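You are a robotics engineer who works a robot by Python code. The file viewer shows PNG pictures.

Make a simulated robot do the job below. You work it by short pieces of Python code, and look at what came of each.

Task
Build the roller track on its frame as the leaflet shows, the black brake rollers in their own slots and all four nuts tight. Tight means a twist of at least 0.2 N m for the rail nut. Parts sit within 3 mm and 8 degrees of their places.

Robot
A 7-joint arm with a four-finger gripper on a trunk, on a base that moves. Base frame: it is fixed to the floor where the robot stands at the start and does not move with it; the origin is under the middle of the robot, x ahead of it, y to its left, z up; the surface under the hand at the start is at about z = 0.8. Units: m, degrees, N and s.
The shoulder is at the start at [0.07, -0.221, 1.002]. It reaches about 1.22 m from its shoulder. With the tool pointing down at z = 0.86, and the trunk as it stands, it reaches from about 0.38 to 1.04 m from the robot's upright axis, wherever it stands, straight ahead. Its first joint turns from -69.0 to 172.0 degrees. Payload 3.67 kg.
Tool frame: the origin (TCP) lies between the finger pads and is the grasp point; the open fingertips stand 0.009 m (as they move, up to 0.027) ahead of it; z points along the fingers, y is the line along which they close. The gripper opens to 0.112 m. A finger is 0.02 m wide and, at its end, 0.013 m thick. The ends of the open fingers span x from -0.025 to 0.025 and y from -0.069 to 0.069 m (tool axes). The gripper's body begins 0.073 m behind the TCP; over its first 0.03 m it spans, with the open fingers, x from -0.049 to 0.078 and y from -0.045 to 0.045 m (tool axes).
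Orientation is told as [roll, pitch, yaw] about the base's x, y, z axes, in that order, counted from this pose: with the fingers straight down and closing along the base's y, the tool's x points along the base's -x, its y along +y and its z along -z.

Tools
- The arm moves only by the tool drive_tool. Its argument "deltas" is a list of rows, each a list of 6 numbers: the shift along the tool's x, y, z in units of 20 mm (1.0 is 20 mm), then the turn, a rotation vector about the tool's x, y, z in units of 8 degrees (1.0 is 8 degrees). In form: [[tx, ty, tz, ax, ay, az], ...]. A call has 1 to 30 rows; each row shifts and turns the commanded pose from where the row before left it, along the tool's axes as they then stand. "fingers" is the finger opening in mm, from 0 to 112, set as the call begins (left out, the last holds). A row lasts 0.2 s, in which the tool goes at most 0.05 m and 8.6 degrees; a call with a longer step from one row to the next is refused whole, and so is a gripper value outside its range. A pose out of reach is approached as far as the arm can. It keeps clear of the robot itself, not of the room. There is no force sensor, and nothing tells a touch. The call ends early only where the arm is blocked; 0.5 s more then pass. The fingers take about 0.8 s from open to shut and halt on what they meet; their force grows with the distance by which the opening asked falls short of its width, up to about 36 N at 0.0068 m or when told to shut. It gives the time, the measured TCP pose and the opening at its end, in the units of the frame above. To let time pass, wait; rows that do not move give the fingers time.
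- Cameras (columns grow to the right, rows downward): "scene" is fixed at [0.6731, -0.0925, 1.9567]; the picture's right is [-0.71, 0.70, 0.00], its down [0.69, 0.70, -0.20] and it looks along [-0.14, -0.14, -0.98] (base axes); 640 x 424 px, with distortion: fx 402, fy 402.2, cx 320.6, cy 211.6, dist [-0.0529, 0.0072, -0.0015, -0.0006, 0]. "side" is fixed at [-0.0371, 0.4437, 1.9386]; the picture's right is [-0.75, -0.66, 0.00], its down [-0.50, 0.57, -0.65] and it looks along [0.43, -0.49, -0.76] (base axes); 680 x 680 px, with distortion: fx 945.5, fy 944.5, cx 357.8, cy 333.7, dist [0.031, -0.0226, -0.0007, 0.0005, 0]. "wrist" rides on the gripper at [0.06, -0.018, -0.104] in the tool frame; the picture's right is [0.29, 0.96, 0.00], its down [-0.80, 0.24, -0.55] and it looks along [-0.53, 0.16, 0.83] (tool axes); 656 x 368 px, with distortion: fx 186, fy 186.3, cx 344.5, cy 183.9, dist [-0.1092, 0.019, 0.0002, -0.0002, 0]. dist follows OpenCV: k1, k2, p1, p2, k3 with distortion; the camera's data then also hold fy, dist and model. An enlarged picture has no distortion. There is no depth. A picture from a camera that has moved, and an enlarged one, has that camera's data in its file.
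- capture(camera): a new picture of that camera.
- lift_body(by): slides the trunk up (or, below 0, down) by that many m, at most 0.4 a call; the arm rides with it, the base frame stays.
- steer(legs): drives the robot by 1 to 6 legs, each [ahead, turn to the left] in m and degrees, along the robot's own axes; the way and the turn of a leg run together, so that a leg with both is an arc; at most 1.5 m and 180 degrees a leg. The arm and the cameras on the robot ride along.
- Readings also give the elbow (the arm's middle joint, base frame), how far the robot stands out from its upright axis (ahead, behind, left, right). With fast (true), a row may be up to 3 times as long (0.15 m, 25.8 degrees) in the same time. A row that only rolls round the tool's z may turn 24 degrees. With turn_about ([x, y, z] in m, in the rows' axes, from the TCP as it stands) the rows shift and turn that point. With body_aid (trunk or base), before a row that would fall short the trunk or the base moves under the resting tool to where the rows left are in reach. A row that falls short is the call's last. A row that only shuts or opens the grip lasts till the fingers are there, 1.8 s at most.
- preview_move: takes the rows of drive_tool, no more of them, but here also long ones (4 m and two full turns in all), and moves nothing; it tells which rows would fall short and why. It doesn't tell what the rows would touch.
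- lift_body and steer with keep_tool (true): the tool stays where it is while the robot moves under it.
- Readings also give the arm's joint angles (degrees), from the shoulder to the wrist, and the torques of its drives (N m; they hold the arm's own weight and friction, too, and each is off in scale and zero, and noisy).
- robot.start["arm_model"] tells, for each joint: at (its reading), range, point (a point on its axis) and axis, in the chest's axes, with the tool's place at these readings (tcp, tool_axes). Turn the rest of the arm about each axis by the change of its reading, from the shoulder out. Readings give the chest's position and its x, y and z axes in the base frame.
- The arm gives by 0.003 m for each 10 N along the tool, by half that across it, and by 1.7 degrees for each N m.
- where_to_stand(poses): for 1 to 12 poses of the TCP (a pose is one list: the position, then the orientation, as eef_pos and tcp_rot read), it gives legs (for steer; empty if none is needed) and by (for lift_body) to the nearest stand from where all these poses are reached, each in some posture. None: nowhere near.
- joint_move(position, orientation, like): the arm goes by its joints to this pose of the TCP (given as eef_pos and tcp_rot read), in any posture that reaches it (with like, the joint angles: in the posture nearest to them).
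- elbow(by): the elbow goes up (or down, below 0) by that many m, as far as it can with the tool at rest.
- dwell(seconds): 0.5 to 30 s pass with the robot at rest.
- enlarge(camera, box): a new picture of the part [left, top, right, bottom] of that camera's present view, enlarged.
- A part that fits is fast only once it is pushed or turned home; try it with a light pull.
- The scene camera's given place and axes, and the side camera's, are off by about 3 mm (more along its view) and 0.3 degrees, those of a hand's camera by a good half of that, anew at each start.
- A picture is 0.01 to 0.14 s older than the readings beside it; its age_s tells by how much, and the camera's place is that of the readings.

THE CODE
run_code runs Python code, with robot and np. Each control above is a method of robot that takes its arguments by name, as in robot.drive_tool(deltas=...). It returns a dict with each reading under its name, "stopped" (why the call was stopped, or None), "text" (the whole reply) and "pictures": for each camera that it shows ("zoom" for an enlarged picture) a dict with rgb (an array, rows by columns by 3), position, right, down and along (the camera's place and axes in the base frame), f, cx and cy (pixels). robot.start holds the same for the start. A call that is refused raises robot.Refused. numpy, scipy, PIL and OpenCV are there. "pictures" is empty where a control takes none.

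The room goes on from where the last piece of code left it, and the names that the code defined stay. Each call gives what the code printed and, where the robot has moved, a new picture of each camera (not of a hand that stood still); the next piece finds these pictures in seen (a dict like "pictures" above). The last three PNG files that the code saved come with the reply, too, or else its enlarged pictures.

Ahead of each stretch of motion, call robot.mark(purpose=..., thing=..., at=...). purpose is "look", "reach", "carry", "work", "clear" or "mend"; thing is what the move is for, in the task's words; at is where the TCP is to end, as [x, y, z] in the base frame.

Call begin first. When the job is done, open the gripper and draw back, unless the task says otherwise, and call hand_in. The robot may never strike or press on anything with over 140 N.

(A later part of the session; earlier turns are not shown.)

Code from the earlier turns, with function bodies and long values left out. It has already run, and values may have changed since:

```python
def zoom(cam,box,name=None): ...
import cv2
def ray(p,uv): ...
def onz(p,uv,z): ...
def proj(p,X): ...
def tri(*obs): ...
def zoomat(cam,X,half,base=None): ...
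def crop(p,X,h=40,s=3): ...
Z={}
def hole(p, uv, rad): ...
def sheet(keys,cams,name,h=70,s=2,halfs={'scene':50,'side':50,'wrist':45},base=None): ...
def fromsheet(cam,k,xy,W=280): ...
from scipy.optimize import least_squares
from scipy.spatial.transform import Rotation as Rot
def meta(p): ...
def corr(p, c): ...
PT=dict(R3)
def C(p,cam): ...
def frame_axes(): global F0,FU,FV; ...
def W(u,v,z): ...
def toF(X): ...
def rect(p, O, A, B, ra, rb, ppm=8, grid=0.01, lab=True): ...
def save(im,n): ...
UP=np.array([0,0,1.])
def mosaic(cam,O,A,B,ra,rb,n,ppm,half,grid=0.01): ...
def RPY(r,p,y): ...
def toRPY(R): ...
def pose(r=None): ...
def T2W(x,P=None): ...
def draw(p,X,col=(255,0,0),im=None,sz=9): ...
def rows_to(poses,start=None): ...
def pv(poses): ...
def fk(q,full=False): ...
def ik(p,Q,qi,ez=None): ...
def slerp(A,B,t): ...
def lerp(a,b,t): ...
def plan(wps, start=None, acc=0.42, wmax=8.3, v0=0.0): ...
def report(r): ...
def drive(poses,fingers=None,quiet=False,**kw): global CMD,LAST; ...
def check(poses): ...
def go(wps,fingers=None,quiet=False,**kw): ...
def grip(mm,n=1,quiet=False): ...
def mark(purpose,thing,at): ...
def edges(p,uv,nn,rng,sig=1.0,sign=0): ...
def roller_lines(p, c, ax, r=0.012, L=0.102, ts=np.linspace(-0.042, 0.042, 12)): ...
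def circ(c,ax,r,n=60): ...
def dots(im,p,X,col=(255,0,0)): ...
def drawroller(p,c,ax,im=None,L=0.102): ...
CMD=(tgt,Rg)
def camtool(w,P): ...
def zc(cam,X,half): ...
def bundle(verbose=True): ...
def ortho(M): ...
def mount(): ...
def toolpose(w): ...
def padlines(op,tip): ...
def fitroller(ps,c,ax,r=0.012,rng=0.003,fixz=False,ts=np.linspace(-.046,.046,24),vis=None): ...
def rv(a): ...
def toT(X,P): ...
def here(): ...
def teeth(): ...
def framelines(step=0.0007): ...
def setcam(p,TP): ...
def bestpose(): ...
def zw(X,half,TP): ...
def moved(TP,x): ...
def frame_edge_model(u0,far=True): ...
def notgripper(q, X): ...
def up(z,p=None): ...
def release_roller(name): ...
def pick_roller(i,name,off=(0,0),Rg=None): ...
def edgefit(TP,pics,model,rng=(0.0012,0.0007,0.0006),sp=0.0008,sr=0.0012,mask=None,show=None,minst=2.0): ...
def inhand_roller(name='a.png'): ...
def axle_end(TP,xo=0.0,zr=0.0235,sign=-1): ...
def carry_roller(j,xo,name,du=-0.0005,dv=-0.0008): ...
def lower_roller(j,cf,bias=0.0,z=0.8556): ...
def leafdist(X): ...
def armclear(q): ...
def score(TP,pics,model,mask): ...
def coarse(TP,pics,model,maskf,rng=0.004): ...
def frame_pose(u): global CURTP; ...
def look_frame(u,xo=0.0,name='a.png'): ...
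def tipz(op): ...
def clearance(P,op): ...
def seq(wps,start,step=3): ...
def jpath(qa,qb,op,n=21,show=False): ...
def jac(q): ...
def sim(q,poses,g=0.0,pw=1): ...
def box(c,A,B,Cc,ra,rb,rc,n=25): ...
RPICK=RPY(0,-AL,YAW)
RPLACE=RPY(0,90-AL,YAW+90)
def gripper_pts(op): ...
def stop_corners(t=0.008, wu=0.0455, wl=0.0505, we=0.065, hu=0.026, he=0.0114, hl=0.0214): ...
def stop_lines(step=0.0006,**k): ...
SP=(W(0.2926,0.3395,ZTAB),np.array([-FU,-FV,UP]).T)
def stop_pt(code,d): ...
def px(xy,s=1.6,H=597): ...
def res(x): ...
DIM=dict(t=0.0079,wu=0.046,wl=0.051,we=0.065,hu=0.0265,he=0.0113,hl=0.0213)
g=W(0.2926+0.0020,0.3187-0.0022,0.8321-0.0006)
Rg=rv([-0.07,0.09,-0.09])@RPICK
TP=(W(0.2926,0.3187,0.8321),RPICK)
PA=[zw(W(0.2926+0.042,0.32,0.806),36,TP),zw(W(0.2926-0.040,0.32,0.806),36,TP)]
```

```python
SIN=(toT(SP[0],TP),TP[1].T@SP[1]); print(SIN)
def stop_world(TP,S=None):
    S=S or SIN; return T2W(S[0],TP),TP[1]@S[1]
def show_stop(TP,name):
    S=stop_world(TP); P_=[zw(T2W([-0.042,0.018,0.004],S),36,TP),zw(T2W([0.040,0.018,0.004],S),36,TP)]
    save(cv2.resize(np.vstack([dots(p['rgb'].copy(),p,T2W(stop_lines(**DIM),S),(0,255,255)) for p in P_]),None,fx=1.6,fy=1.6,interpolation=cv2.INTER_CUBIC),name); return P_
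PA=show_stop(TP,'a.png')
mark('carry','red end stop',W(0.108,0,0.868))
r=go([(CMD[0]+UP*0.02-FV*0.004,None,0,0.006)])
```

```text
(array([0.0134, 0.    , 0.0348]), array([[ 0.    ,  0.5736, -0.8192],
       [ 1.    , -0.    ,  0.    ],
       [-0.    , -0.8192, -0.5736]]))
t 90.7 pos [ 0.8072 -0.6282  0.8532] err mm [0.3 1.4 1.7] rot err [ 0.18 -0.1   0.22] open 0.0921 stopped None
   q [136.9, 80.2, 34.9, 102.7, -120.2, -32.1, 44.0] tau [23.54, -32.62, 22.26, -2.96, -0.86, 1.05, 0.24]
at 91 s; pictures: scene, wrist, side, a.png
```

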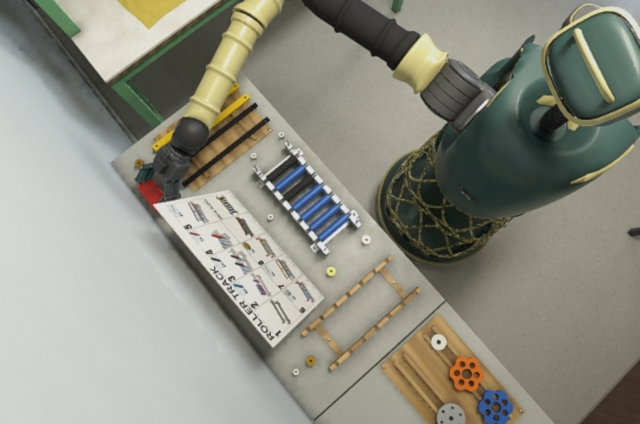

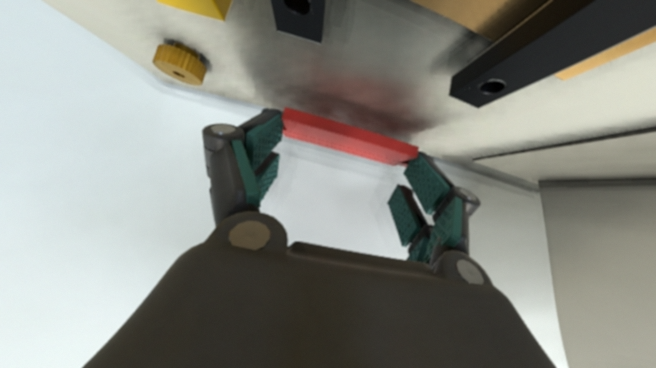

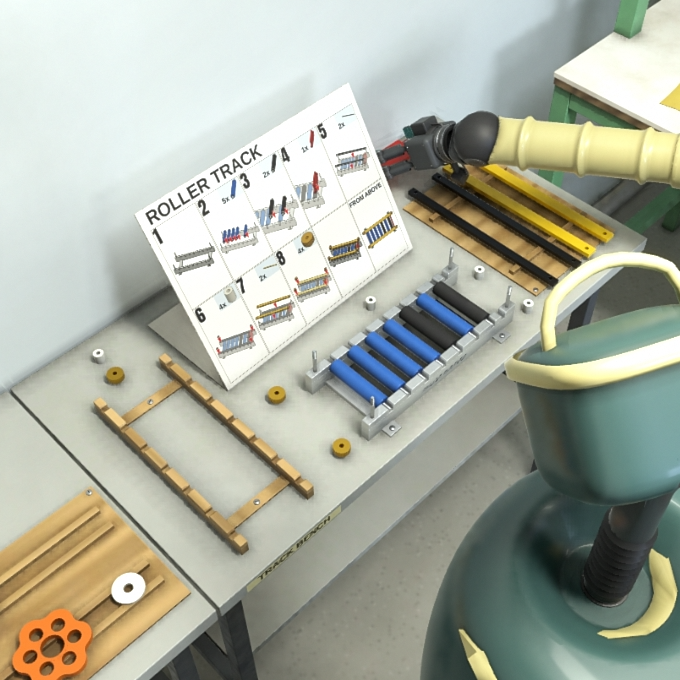

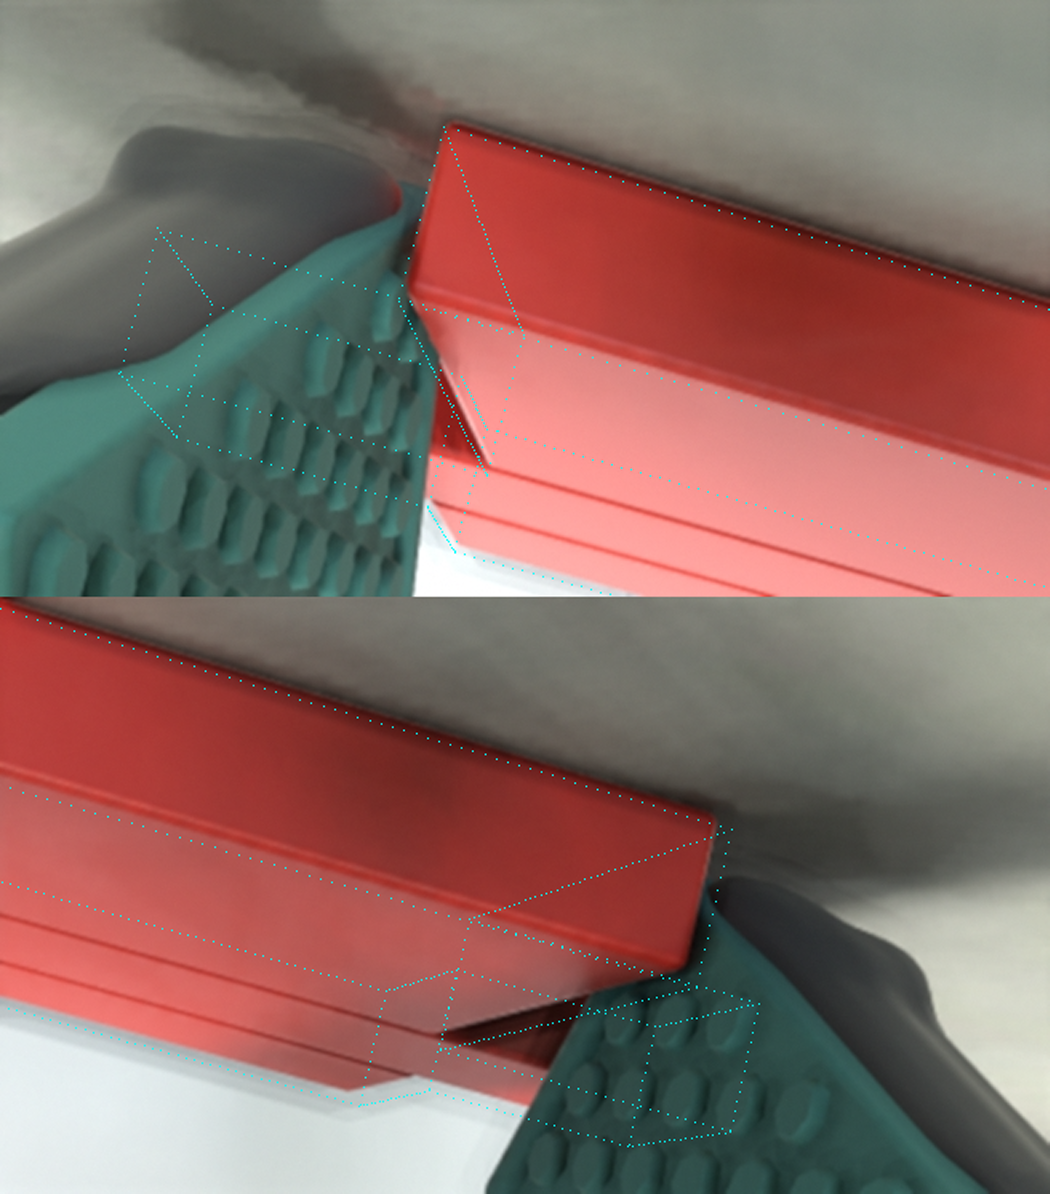

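```python
TP=bestpose(); PA=show_stop(TP,'a.png')
pl=W(0.1071+0.001,-0.002,0.8850)
wb=[(W(0.2946,0.30,0.895),None,0.03,0.02),(W(0.275,0.13,0.96),slerp(RPICK,RPLACE,0.45),0.08,0.04),(W(0.104,-0.002,0.958),RPLACE,(0.025,0.03),0.04),(pl,None,0,0.018)]
pb=plan(wb); print(len(pb),check(pb))
S_=[stop_world(P) for P in pb]
print(np.round([T2W(stop_lines(.005,**DIM),S)[:,2].min() for S in S_],3)); print(np.round([leafdist(T2W(stop_lines(.005,**DIM),S)).min() for S in S_],3)); print(np.round([toF(S[0])[0] for S in S_],3))
r=go(wb,wmax=7.5); print(r['elbow'])
```

```text
21 every row is in reach
[0.83  0.849 0.864 0.868 0.872 0.876 0.881 0.885 0.888 0.891 0.893 0.895 0.897 0.9   0.904 0.91  0.907 0.888 0.87  0.852 0.843]
[0.141 0.127 0.107 0.085 0.066 0.058 0.062 0.074 0.087 0.103 0.111 0.107 0.103 0.106 0.113 0.124 0.131 0.123 0.114 0.105 0.1  ]
[0.295 0.294 0.293 0.292 0.29  0.289 0.287 0.281 0.273 0.262 0.248 0.23  0.212 0.193 0.174 0.155 0.14  0.137 0.137 0.138 0.139]
t 95.7 pos [ 0.5062 -0.4233  0.8848] err mm [ 0.9 -0.4 -0.2] rot err [ 0.2  -0.01  0.16] open 0.0921 stopped None
   q [147.5, 60.6, 32.9, 134.6, -90.3, -102.0, -27.3] tau [23.01, -24.56, 16.64, -5.78, -0.66, -0.86, 0.16]
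[0.2411, -0.6657, 1.2148]
at 96 s; pictures: scene, wrist, side, a.png
```

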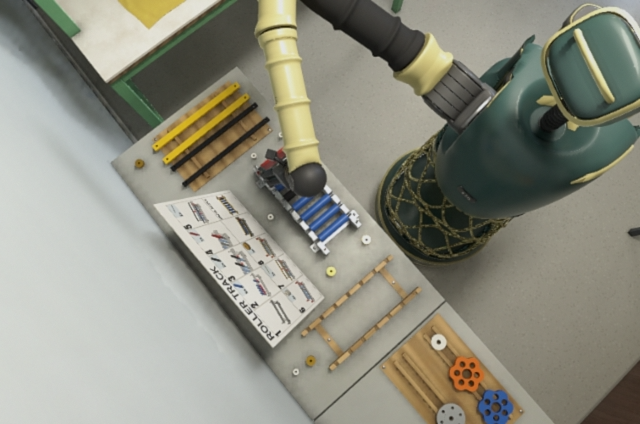

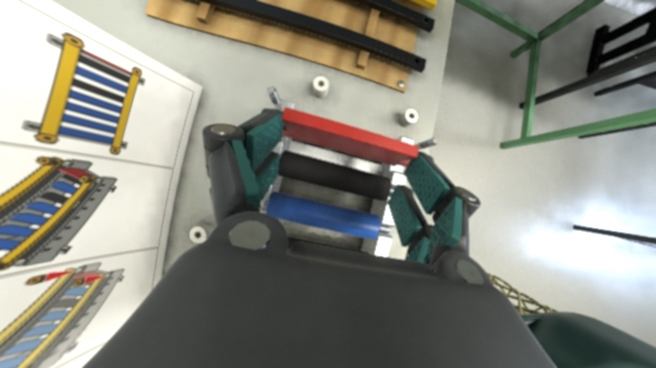

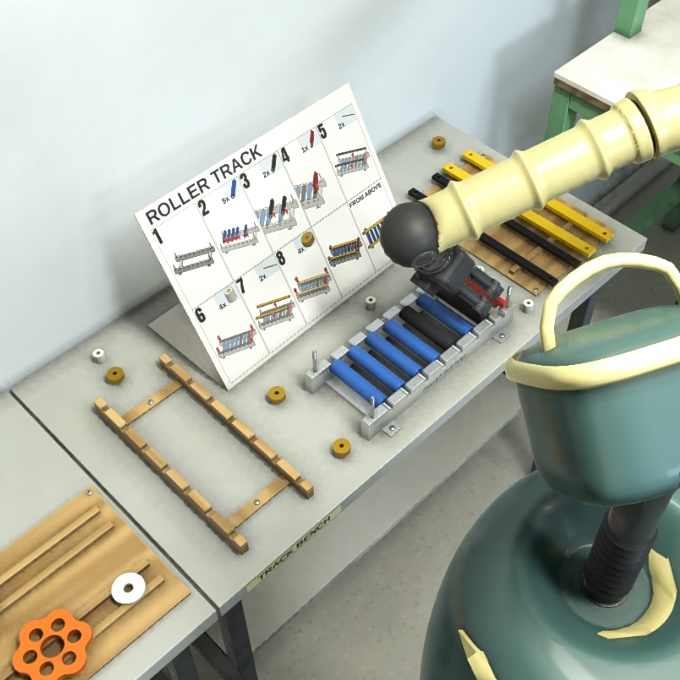

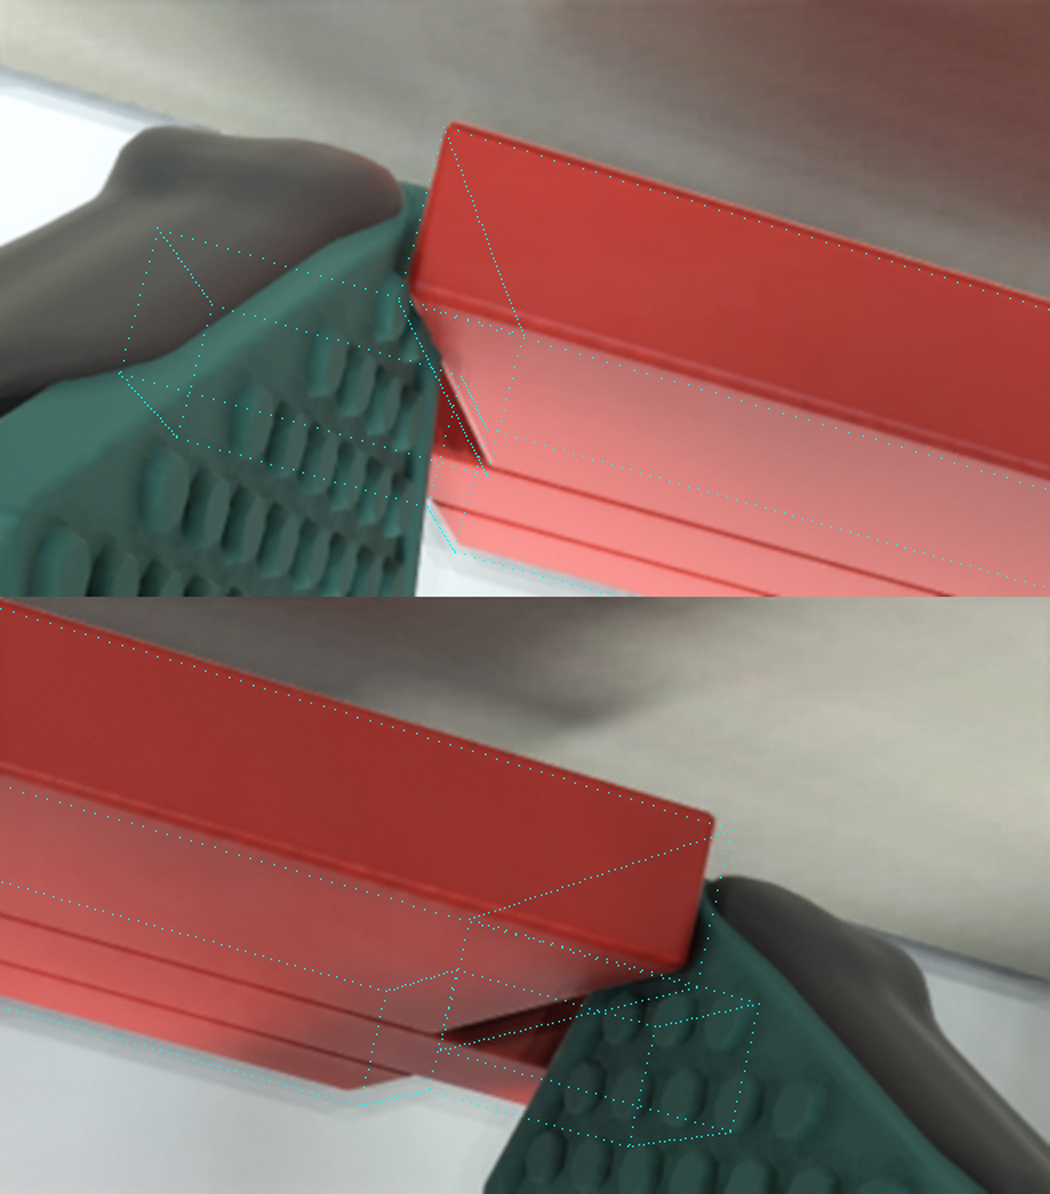

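```python
here(); TP=bestpose(); S=stop_world(TP); print(toF(S[0]))
def studlines():
    X=[]
    for k in ('stFR','stNR','stFL','stNL'): X+=list(circ(PT[k],UP,.002,30))+list(circ(PT[k]-UP*.001,UP,.003,30))
    return np.array(X)
PB=[zw(W(0.132,0.052,0.862),42,TP),zw(W(0.130,-0.052,0.862),42,TP)]
def ov(p,S): return dots(dots(dots(p['rgb'].copy(),p,T2W(stop_lines(**DIM),S),(0,255,255)),p,framelines(),(255,0,255)),p,studlines(),(255,255,0))
save(cv2.resize(np.vstack([ov(p,S) for p in PB]),None,fx=1.6,fy=1.6,interpolation=cv2.INTER_CUBIC),'a.png'); print(PB[0]['rgb'].shape)
PS=zc('side',W(0.13,-0.05,0.86),30); save(cv2.resize(ov(PS,S),None,fx=1.5,fy=1.5,interpolation=cv2.INTER_CUBIC),'b.png')
PC=zc('scene',W(0.13,0.0,0.86),36); save(cv2.resize(ov(PC,S),None,fx=1.6,fy=1.6,interpolation=cv2.INTER_CUBIC),'c.png')
```

```text
cam-pose minus cmd mm [ 0.84  1.12 -0.72] rot [ 0.18 -0.02  0.06]  reading minus cam [ 0.08 -1.51  0.52]
[ 0.1388 -0.0016  0.8639]
(373, 656, 3)
at 96 s; pictures: a.png, b.png, c.png
```

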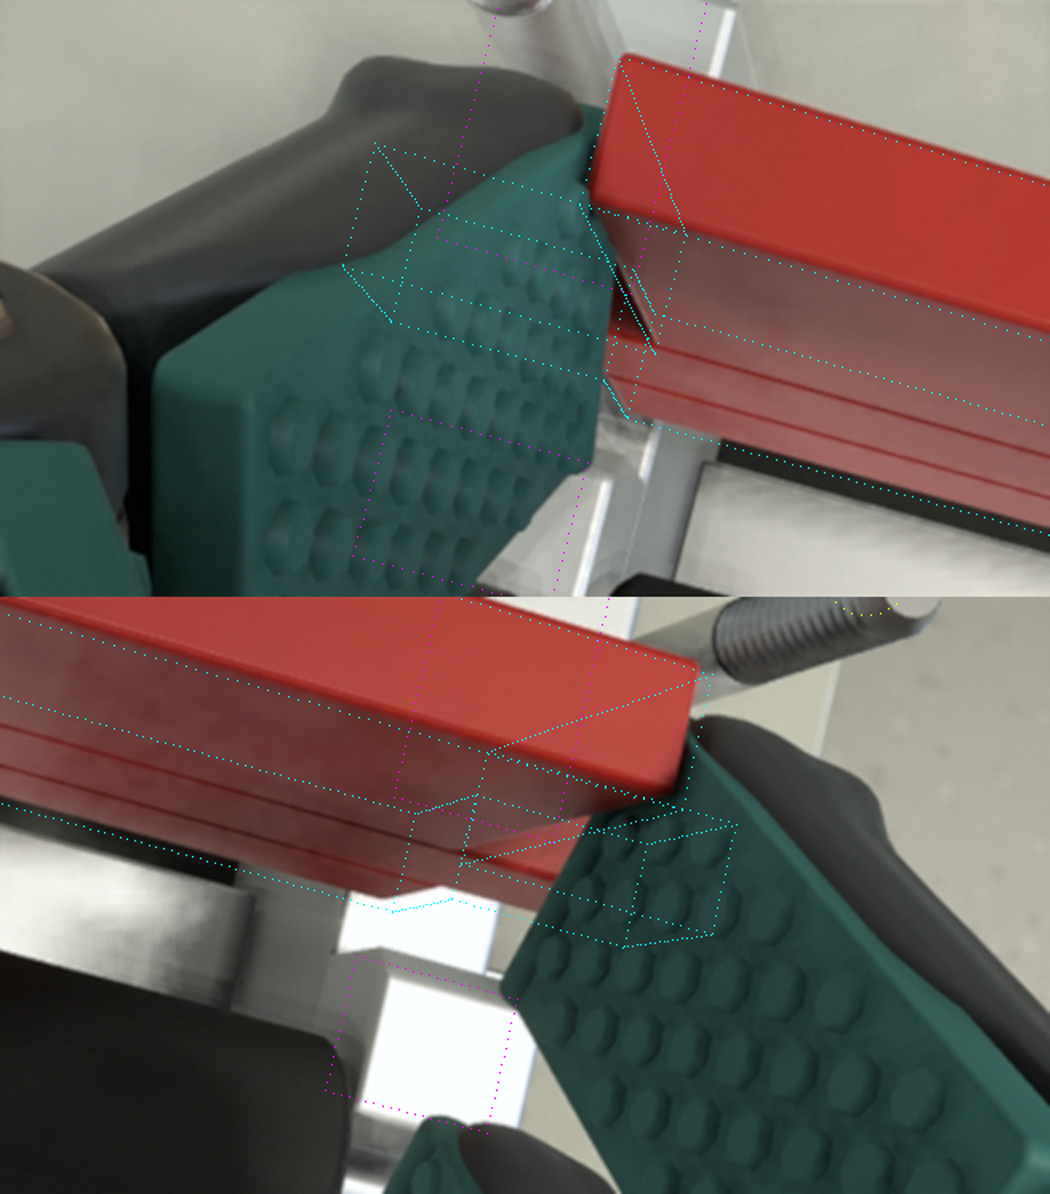

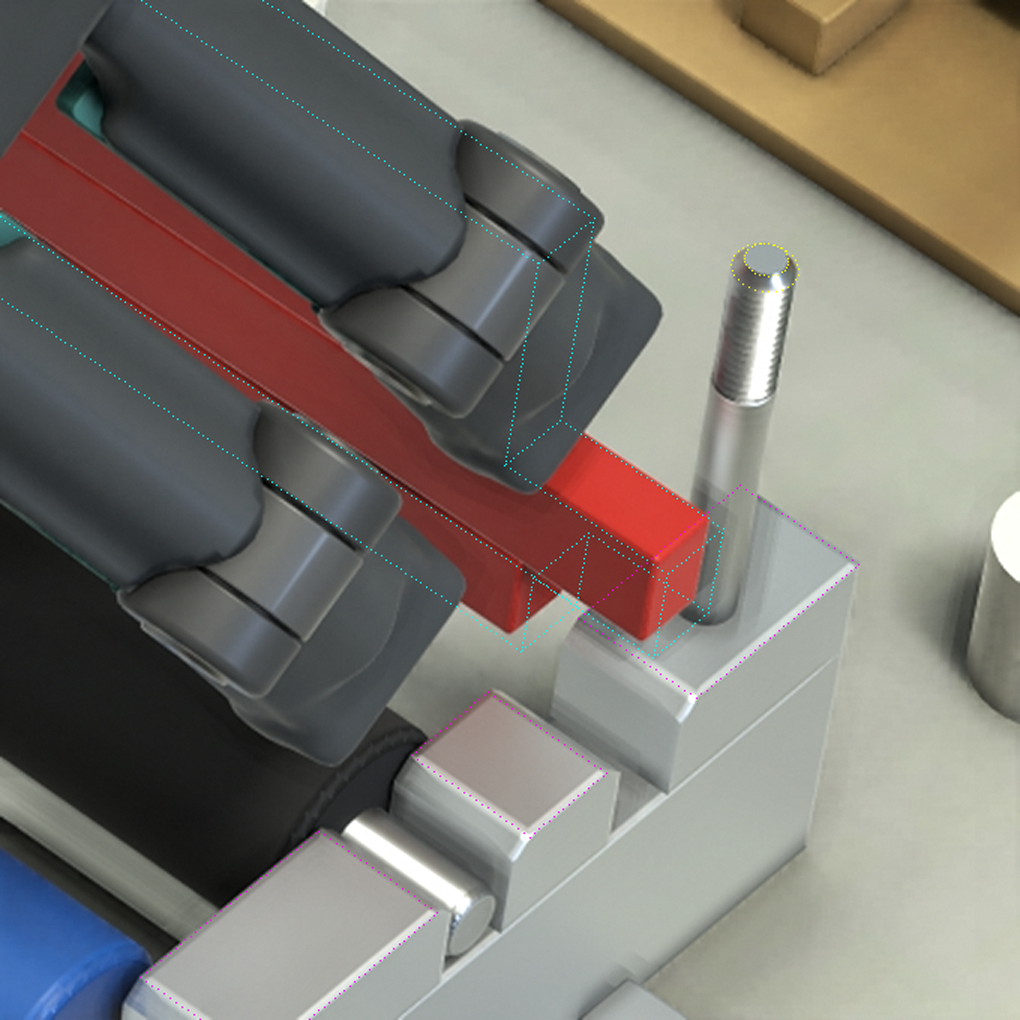

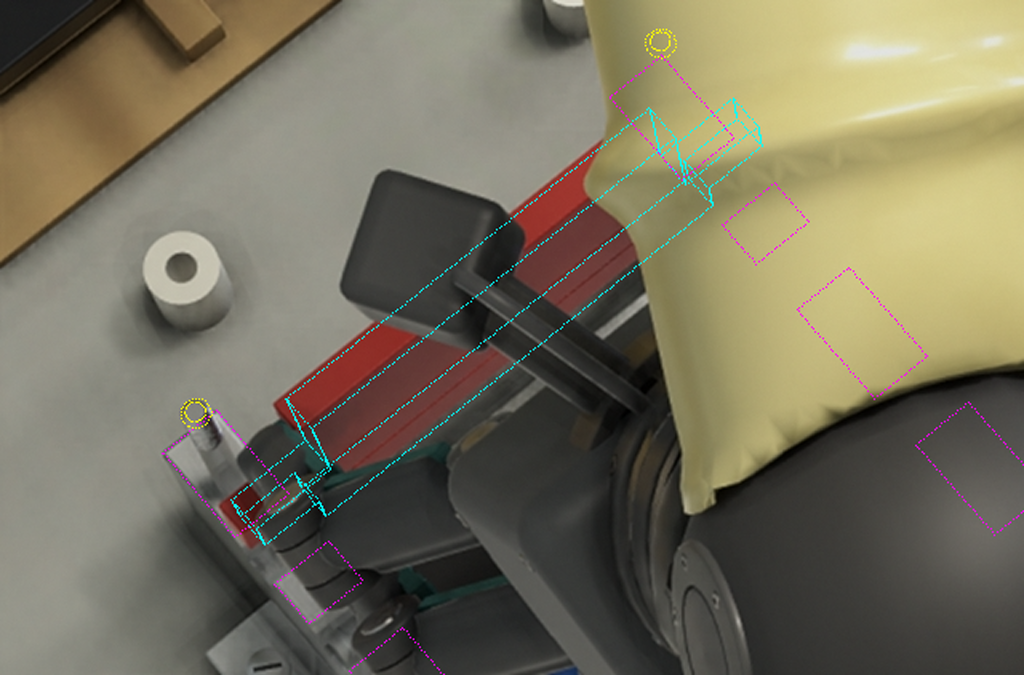

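```python
def wsheet(keys,TP,name='a.png',half=30,h=110):
    ims=[]
    for k in keys:
        p=zw(PT[k],half,TP); Z['w',k]=p; q=dict(p); q['rgb']=draw(p,PT[k],sz=5); c_,o=crop(q,PT[k],h,1); Z['w',k,'o']=np.array(o); ims.append(c_)
    save(cv2.resize(np.hstack(ims),None,fx=1.3,fy=1.3,interpolation=cv2.INTER_CUBIC),name)
def wpick(k,xy,h=110): return Z['w',k,'o']+np.array([((xy[0]+.5)/1.3-.5)%(2*h),(xy[1]+.5)/1.3-.5])
wsheet(['stFR','stNR','spA','spB','spC'],TP)
```

```text
at 96 s; pictures: a.png
```

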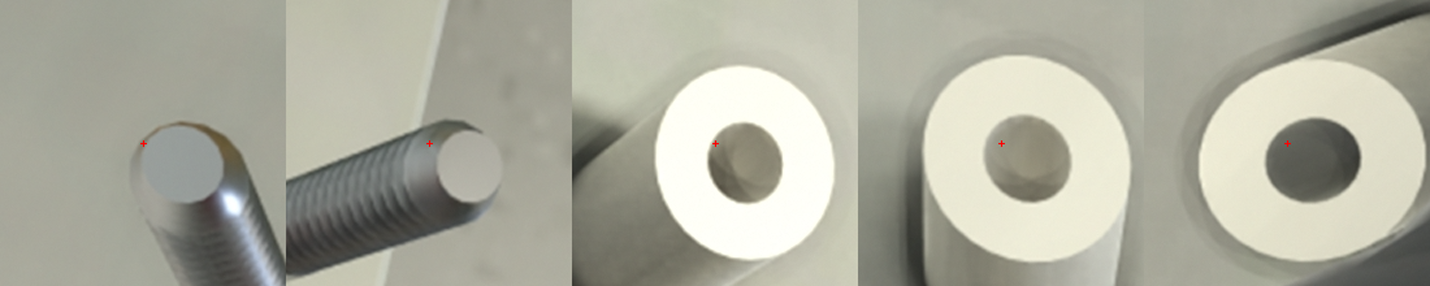

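```python
wo={k:wpick(k,xy) for k,xy in {'stFR':(182,164),'stNR':(469,166.5),'spA':(745,162.5),'spB':(1027.5,158.5),'spC':(1313,160)}.items()}
ob=[(0,(-1,'U',0),(624,52)),(0,(-1,'U',1),(590,205)),(0,(-1,'R0',1),(660,345)),(0,(-1,'L',1),(630,410)),
(1,(1,'U',0),(698,660)),(1,(1,'U',1),(673,795)),(1,(1,'R0',1),(462,851)),(1,(1,'R',1),(441,886)),(1,(1,'L',1),(383,899))]
of=[(PS,1.5,(1,'E',0),(709,517)),(PS,1.5,(1,'E',1),(653,561)),(PS,1.5,(1,'E2',1),(642,641)),(PS,1.5,(1,'E2',0),(697,597)),(PS,1.5,(1,'L',1),(509,634)),(PC,1.6,(-1,'U',0),(275,408)),(PC,1.6,(-1,'E',0),(220,509))]
DV=dict(DIM,wu=0.04583,t=0.0077)
def res(x):
    T=moved(TP,x[:6]); S=stop_world(T,moved(SIN,x[6:12])); r=[]
    for k,uv in wo.items(): r+=list((proj(setcam(Z['w',k],T),PT[k])-uv)/(2.5 if k[:2]=='st' else 4))
    for i,c_,xy in ob: r+=list((proj(setcam(PB[i],T),T2W(stop_pt(c_,DV)+[0,0,.0001],S))-px(xy))/2)
    for p,s_,c_,xy in of: r+=list((proj(p,T2W(stop_pt(c_,DV)+[0,0,.0001],S))-px(xy,s_,9999))/2.5)
    return np.r_[r,x[:3]/.002,x[3:6]/.0015,x[6:9]/.001,x[9:12]/.01]
s=least_squares(res,np.zeros(12),x_scale=1e-3); T1=moved(TP,s.x[:6]); SIN1=moved(SIN,s.x[6:12]); S=stop_world(T1,SIN1)
print(np.round(s.fun,1)); print('tool minus cmd',(toF(T1[0])-toF(CMD[0]))*1e3,np.degrees(Rot.from_matrix(T1[1]@CMD[1].T).as_rotvec()),'in hand',s.x[6:9]*1e3,np.degrees(s.x[9:]))
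def stop_report(S):
    for a in (-0.059,0.059): print('ear bottom centre',toF(T2W([a,-0.0113,0.00395],S)))
    print('axes in frame',np.round(np.degrees(np.array([FU,FV,UP])@S[1]),2).tolist())
stop_report(S)
print('low finger corners',[toF(T2W([-0.025,y,tipz(.092)],T1)) for y in (-.055,.055)])
```

```text
[ 1.   0.6  0.3 -0.4 -0.6 -0.7  0.3 -0.  -0.2 -0.2 -0.   1.  -0.9 -1.8 -0.3  0.7 -0.7  0.3  0.9  1.  -0.4 -0.1 -2.6 -0.4  1.6 -0.2  1.3 -0.2  0.4 -0.3  1.1
 -0.2  0.   0.7 -0.4  0.6  0.3  0.7 -0.2 -1.1 -0.3 -0.9  1.2 -0.4 -0.2 -0.1  0.2  0.4  0.1 -0.2  1.1  0.6  0.2 -0.2]
tool minus cmd [ 0.5071  2.7115 -0.6519] [0.1239 0.0052 0.1106] in hand [ 0.1276 -0.1713  1.1418] [ 0.3251  0.1222 -0.0933]
ear bottom centre [0.1359 0.06   0.8515]
ear bottom centre [ 0.1367 -0.058   0.8511]
axes in frame [[0.37, 0.0, -57.29], [-57.29, -0.2, -0.37], [-0.2, 57.3, 0.0]]
low finger corners [array([0.0977, 0.0557, 0.8561]), array([ 0.0979, -0.0543,  0.8561])]
at 96 s; pictures: none, as the robot has not moved
```

```python
def retarget(S,St):
    dR=St[1]@S[1].T; return St[0]+dR@(CMD[0]-S[0]),dR@CMD[1]
RS=np.array([-FV,UP,-FU]).T; print(np.linalg.det(RS))
SIN=SIN1
t1=retarget(S,(W(0.134+0.00395,0,0.8402+0.0113),RS))
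r=go([(up(CMD[0][2]-0.002,t1[0]),t1[1],0.002,0.005),(t1[0],None,0,0.005)])
```

```text
0.9999999999999998
t 96.5 pos [ 0.5053 -0.4209  0.8734] err mm [ 0.5 -0.3 -0.5] rot err [-0.19  0.14  0.11] open 0.0921 stopped None
   q [146.3, 59.9, 32.5, 134.7, -90.5, -101.2, -26.0] tau [24.07, -23.82, 16.72, -5.09, -0.62, -0.77, 0.13]
at 97 s; pictures: scene, wrist, side
```

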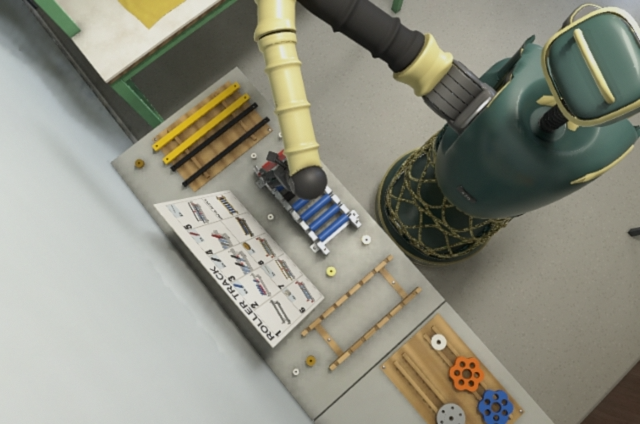

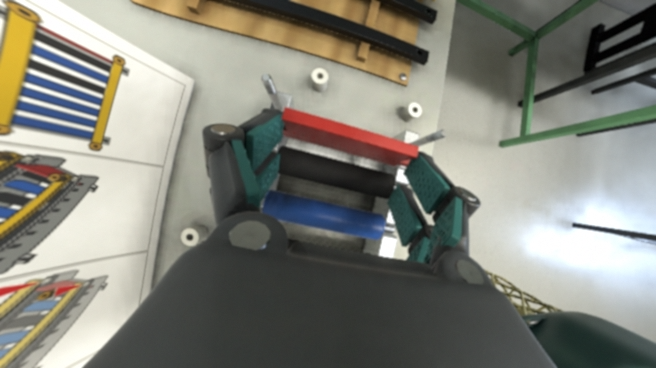

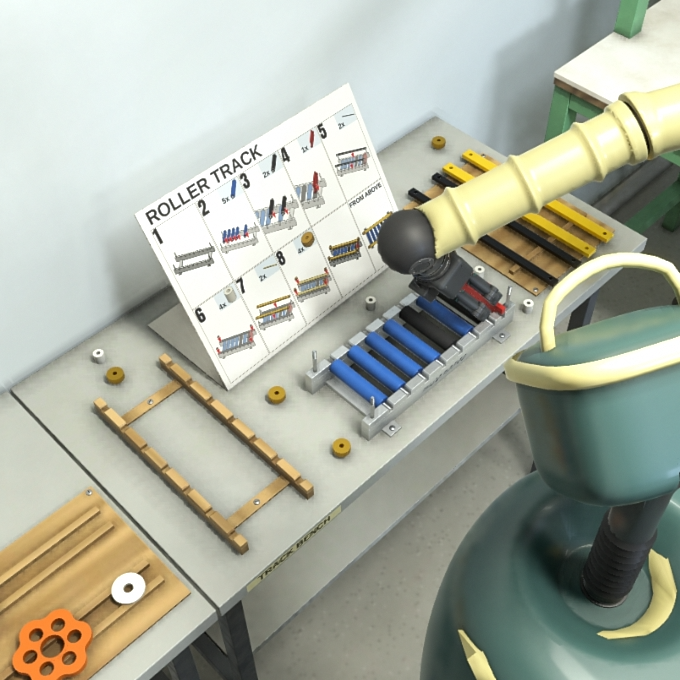

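```python
St=(W(0.134+0.00395,0,0.8402+0.0113),RS); Rt=St[1]@SIN[1].T; TP=(St[0]-Rt@SIN[0],Rt)
wsheet(['stFR','stNR','spA','spB','spC'],TP)
PS=zc('side',W(0.13,-0.055,0.845),24); save(cv2.resize(ov(PS,St),None,fx=1.5,fy=1.5,interpolation=cv2.INTER_CUBIC),'b.png')
PB=[zw(W(0.132,0.048,0.85),36,TP),zw(W(0.130,-0.048,0.85),36,TP)]
save(cv2.resize(np.vstack([ov(p,St) for p in PB]),None,fx=1.6,fy=1.6,interpolation=cv2.INTER_CUBIC),'c.png')
```

```text
at 97 s; pictures: a.png, b.png, c.png
```

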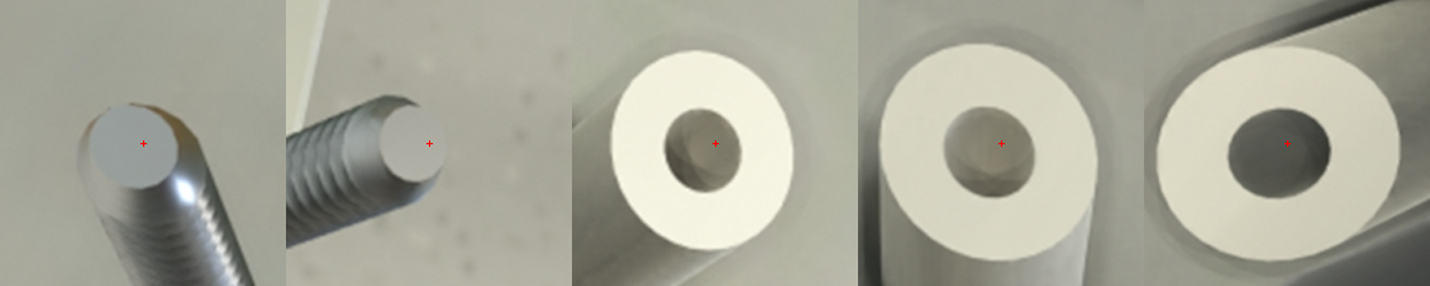

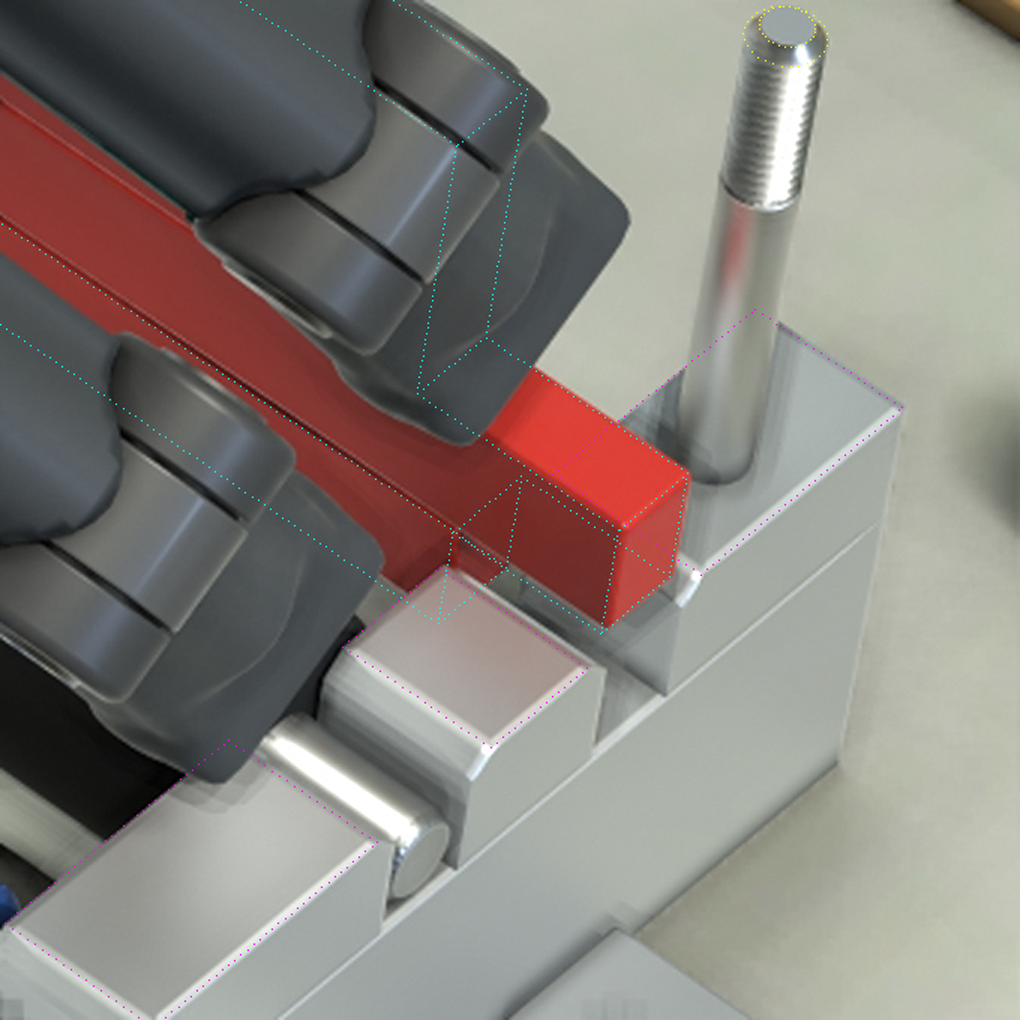

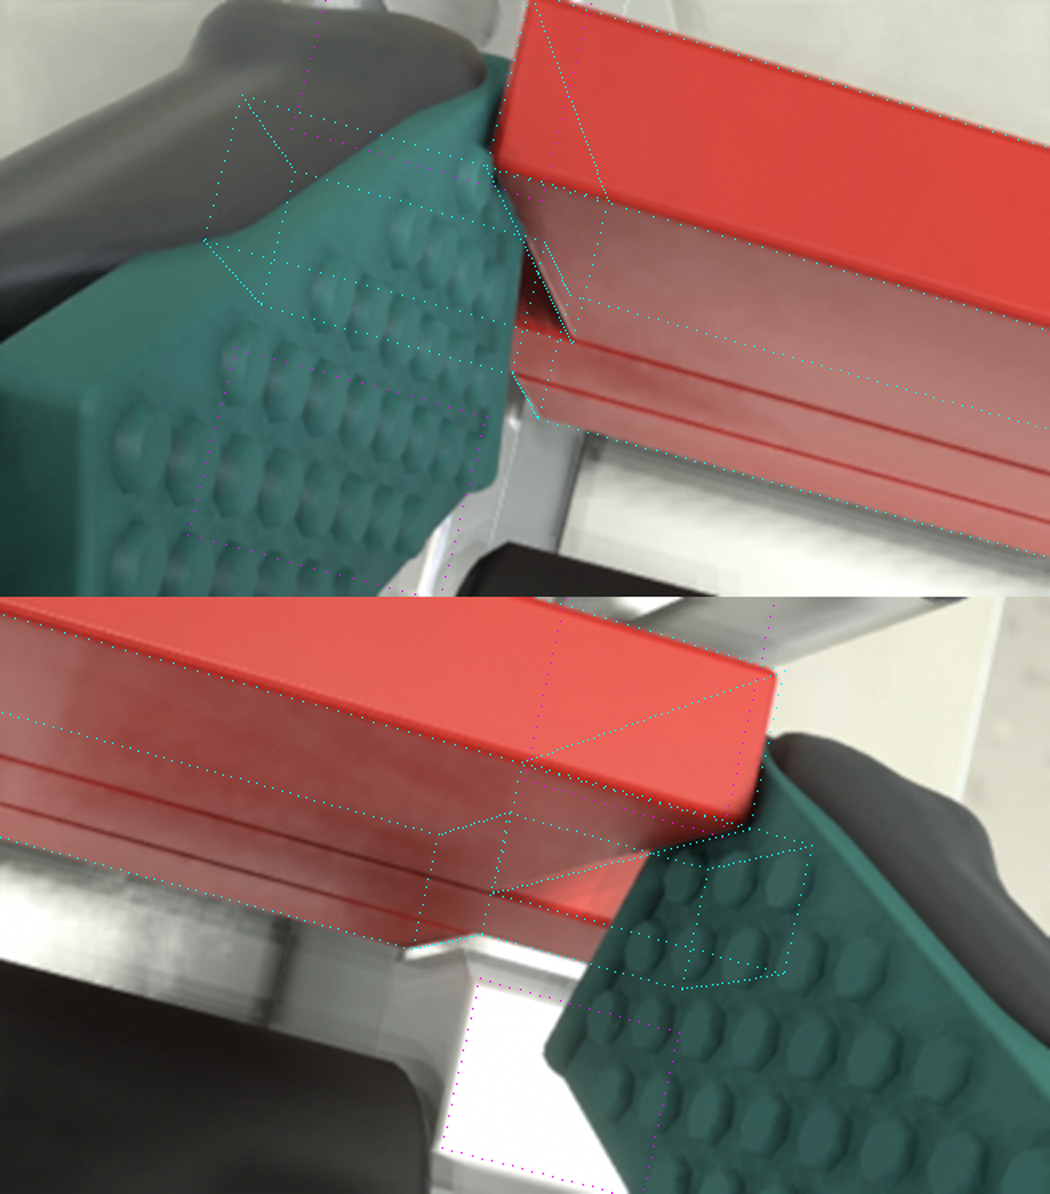

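```python
t=CMD[0]-FU*0.0003+FV*0.0004
r=go([(up(t[2]-0.001,t),None,0.001,0.003),(up(t[2]-0.0055,t),None,0,0.003)])
```

```text
t 97.5 pos [ 0.5059 -0.4208  0.8687] err mm [ 0.7 -0.5  0.3] rot err [-0.21 -0.19  0.34] open 0.0921 stopped None
   q [145.8, 59.7, 32.3, 134.7, -91.1, -100.7, -25.6] tau [21.1, -24.28, 16.1, -5.16, -0.23, -0.01, 0.09]
at 97 s; pictures: scene, wrist, side
```

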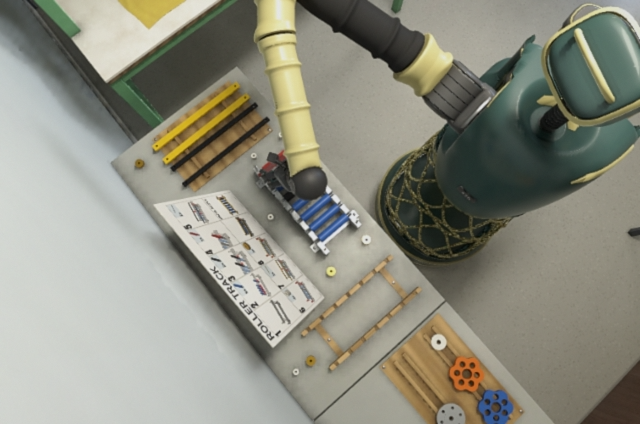

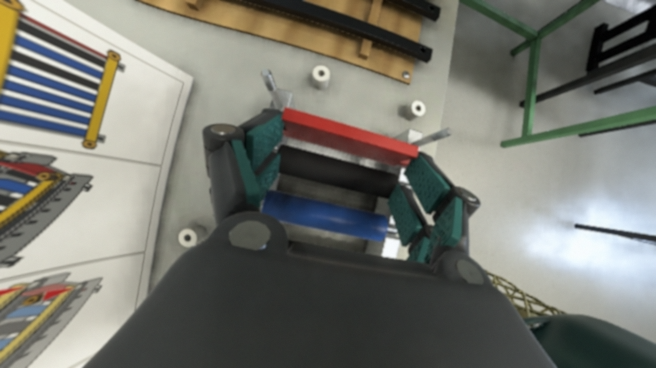

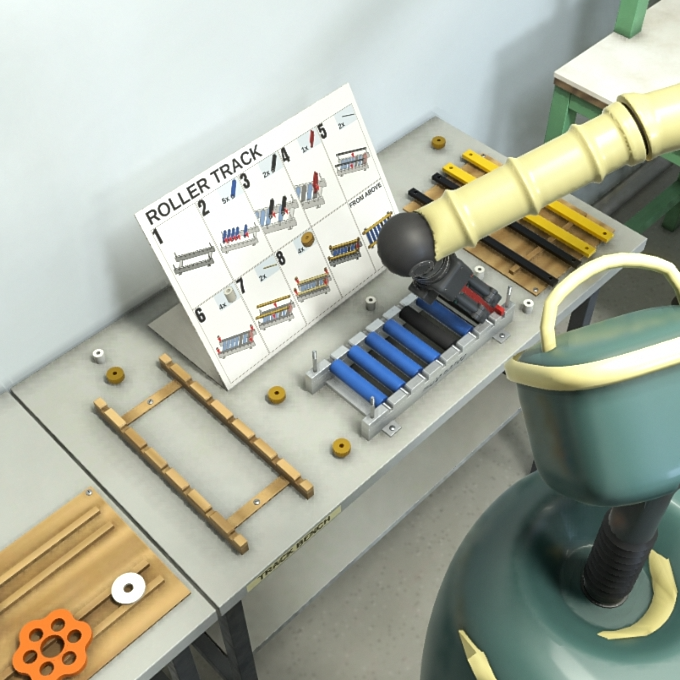

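```python
St=(W(0.134+0.00395,0,0.8402+0.0113-0.0055),RS); Rt=St[1]@SIN[1].T; TP=(St[0]-Rt@SIN[0],Rt)
PS=zc('side',W(0.125,-0.055,0.845),24); save(cv2.resize(ov(PS,St),None,fx=1.5,fy=1.5,interpolation=cv2.INTER_CUBIC),'b.png')
PC=zc('scene',W(0.13,0.05,0.85),20); save(cv2.resize(ov(PC,St),None,fx=1.4,fy=1.4,interpolation=cv2.INTER_CUBIC),'c.png')
wsheet(['stFR','stNR','spA','spB','spC'],TP)
```

```text
at 97 s; pictures: b.png, c.png, a.png
```

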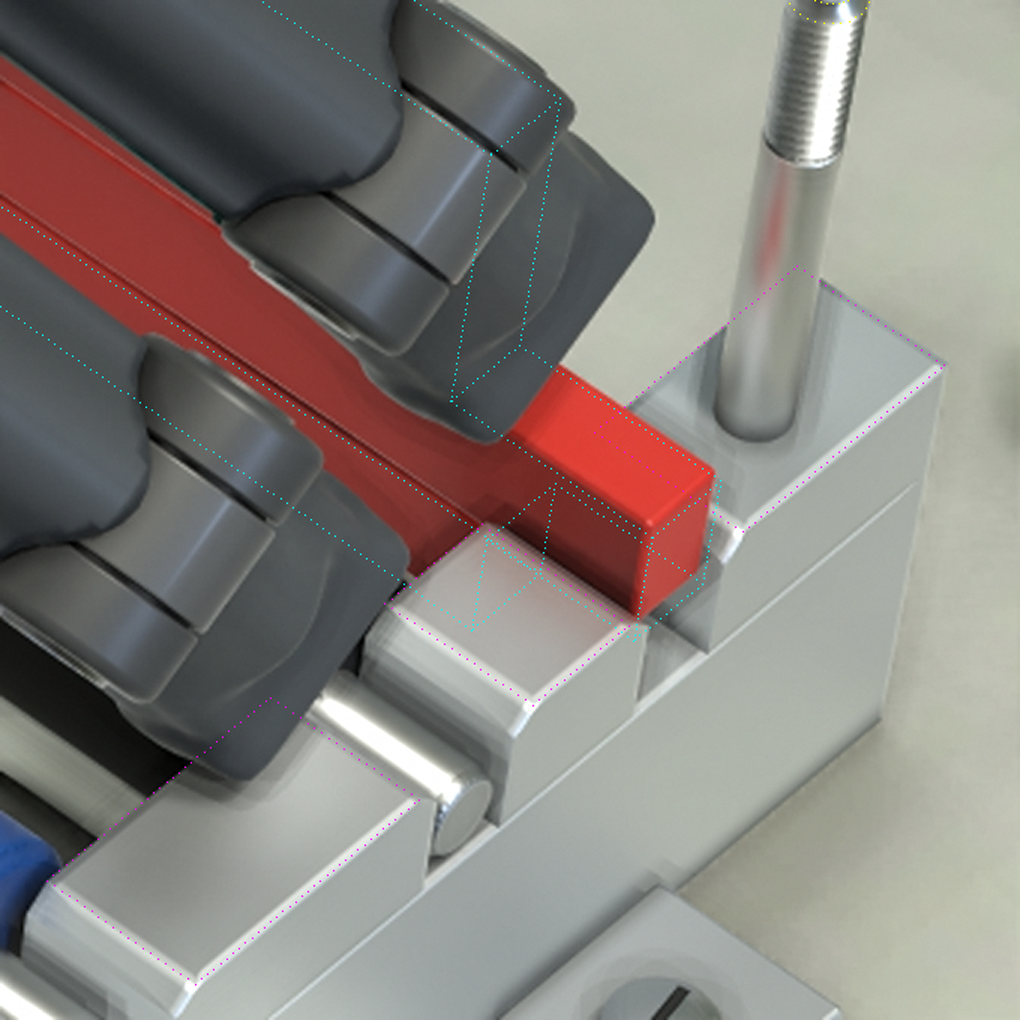

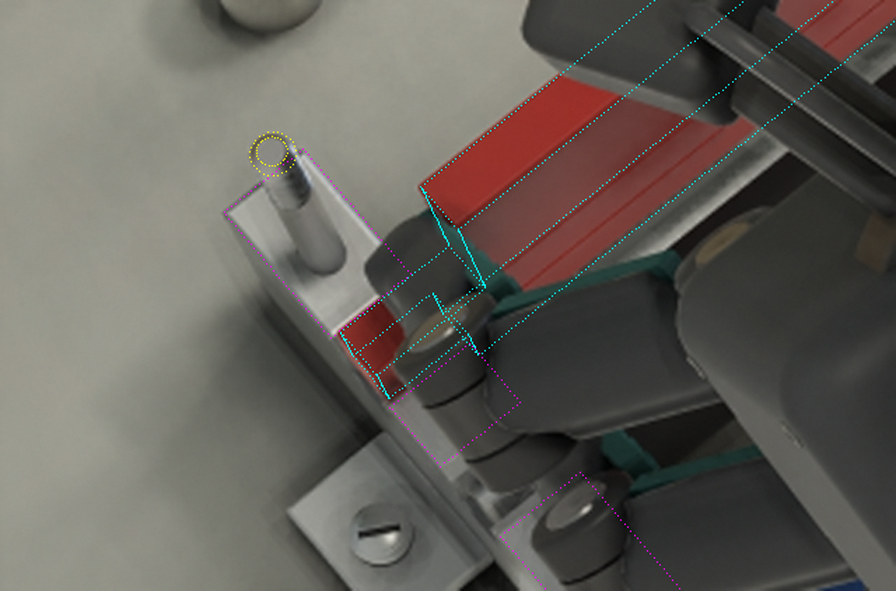

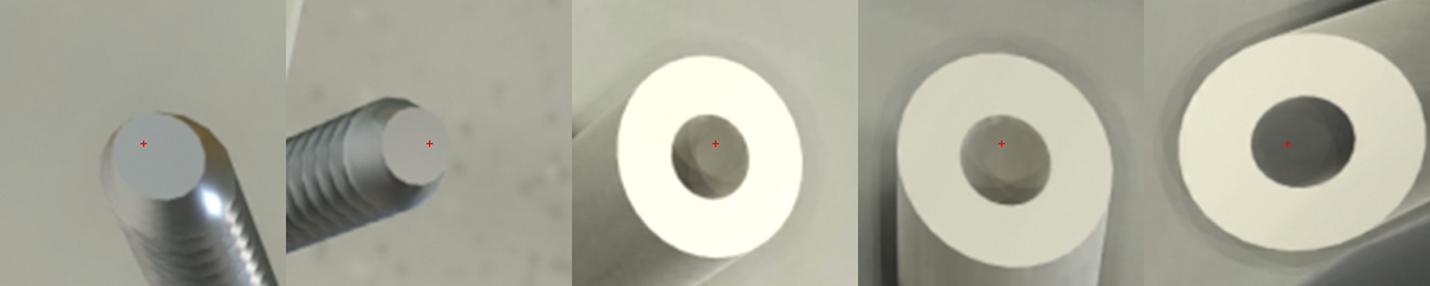

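```python
mark('clear','red end stop',CMD[0]-0.03*CMD[1][:,2])
r=grip(98)
```

```text
t 98.1 pos [ 0.5056 -0.42    0.8686] err mm [0.4 0.3 0.2] rot err [-0.21 -0.19  0.34] open 0.0982 stopped None
   q [145.8, 59.8, 32.2, 134.8, -91.2, -100.6, -25.6] tau [22.41, -23.82, 15.96, -5.41, -0.49, -0.72, 0.13]
at 98 s; pictures: scene, wrist, side
```

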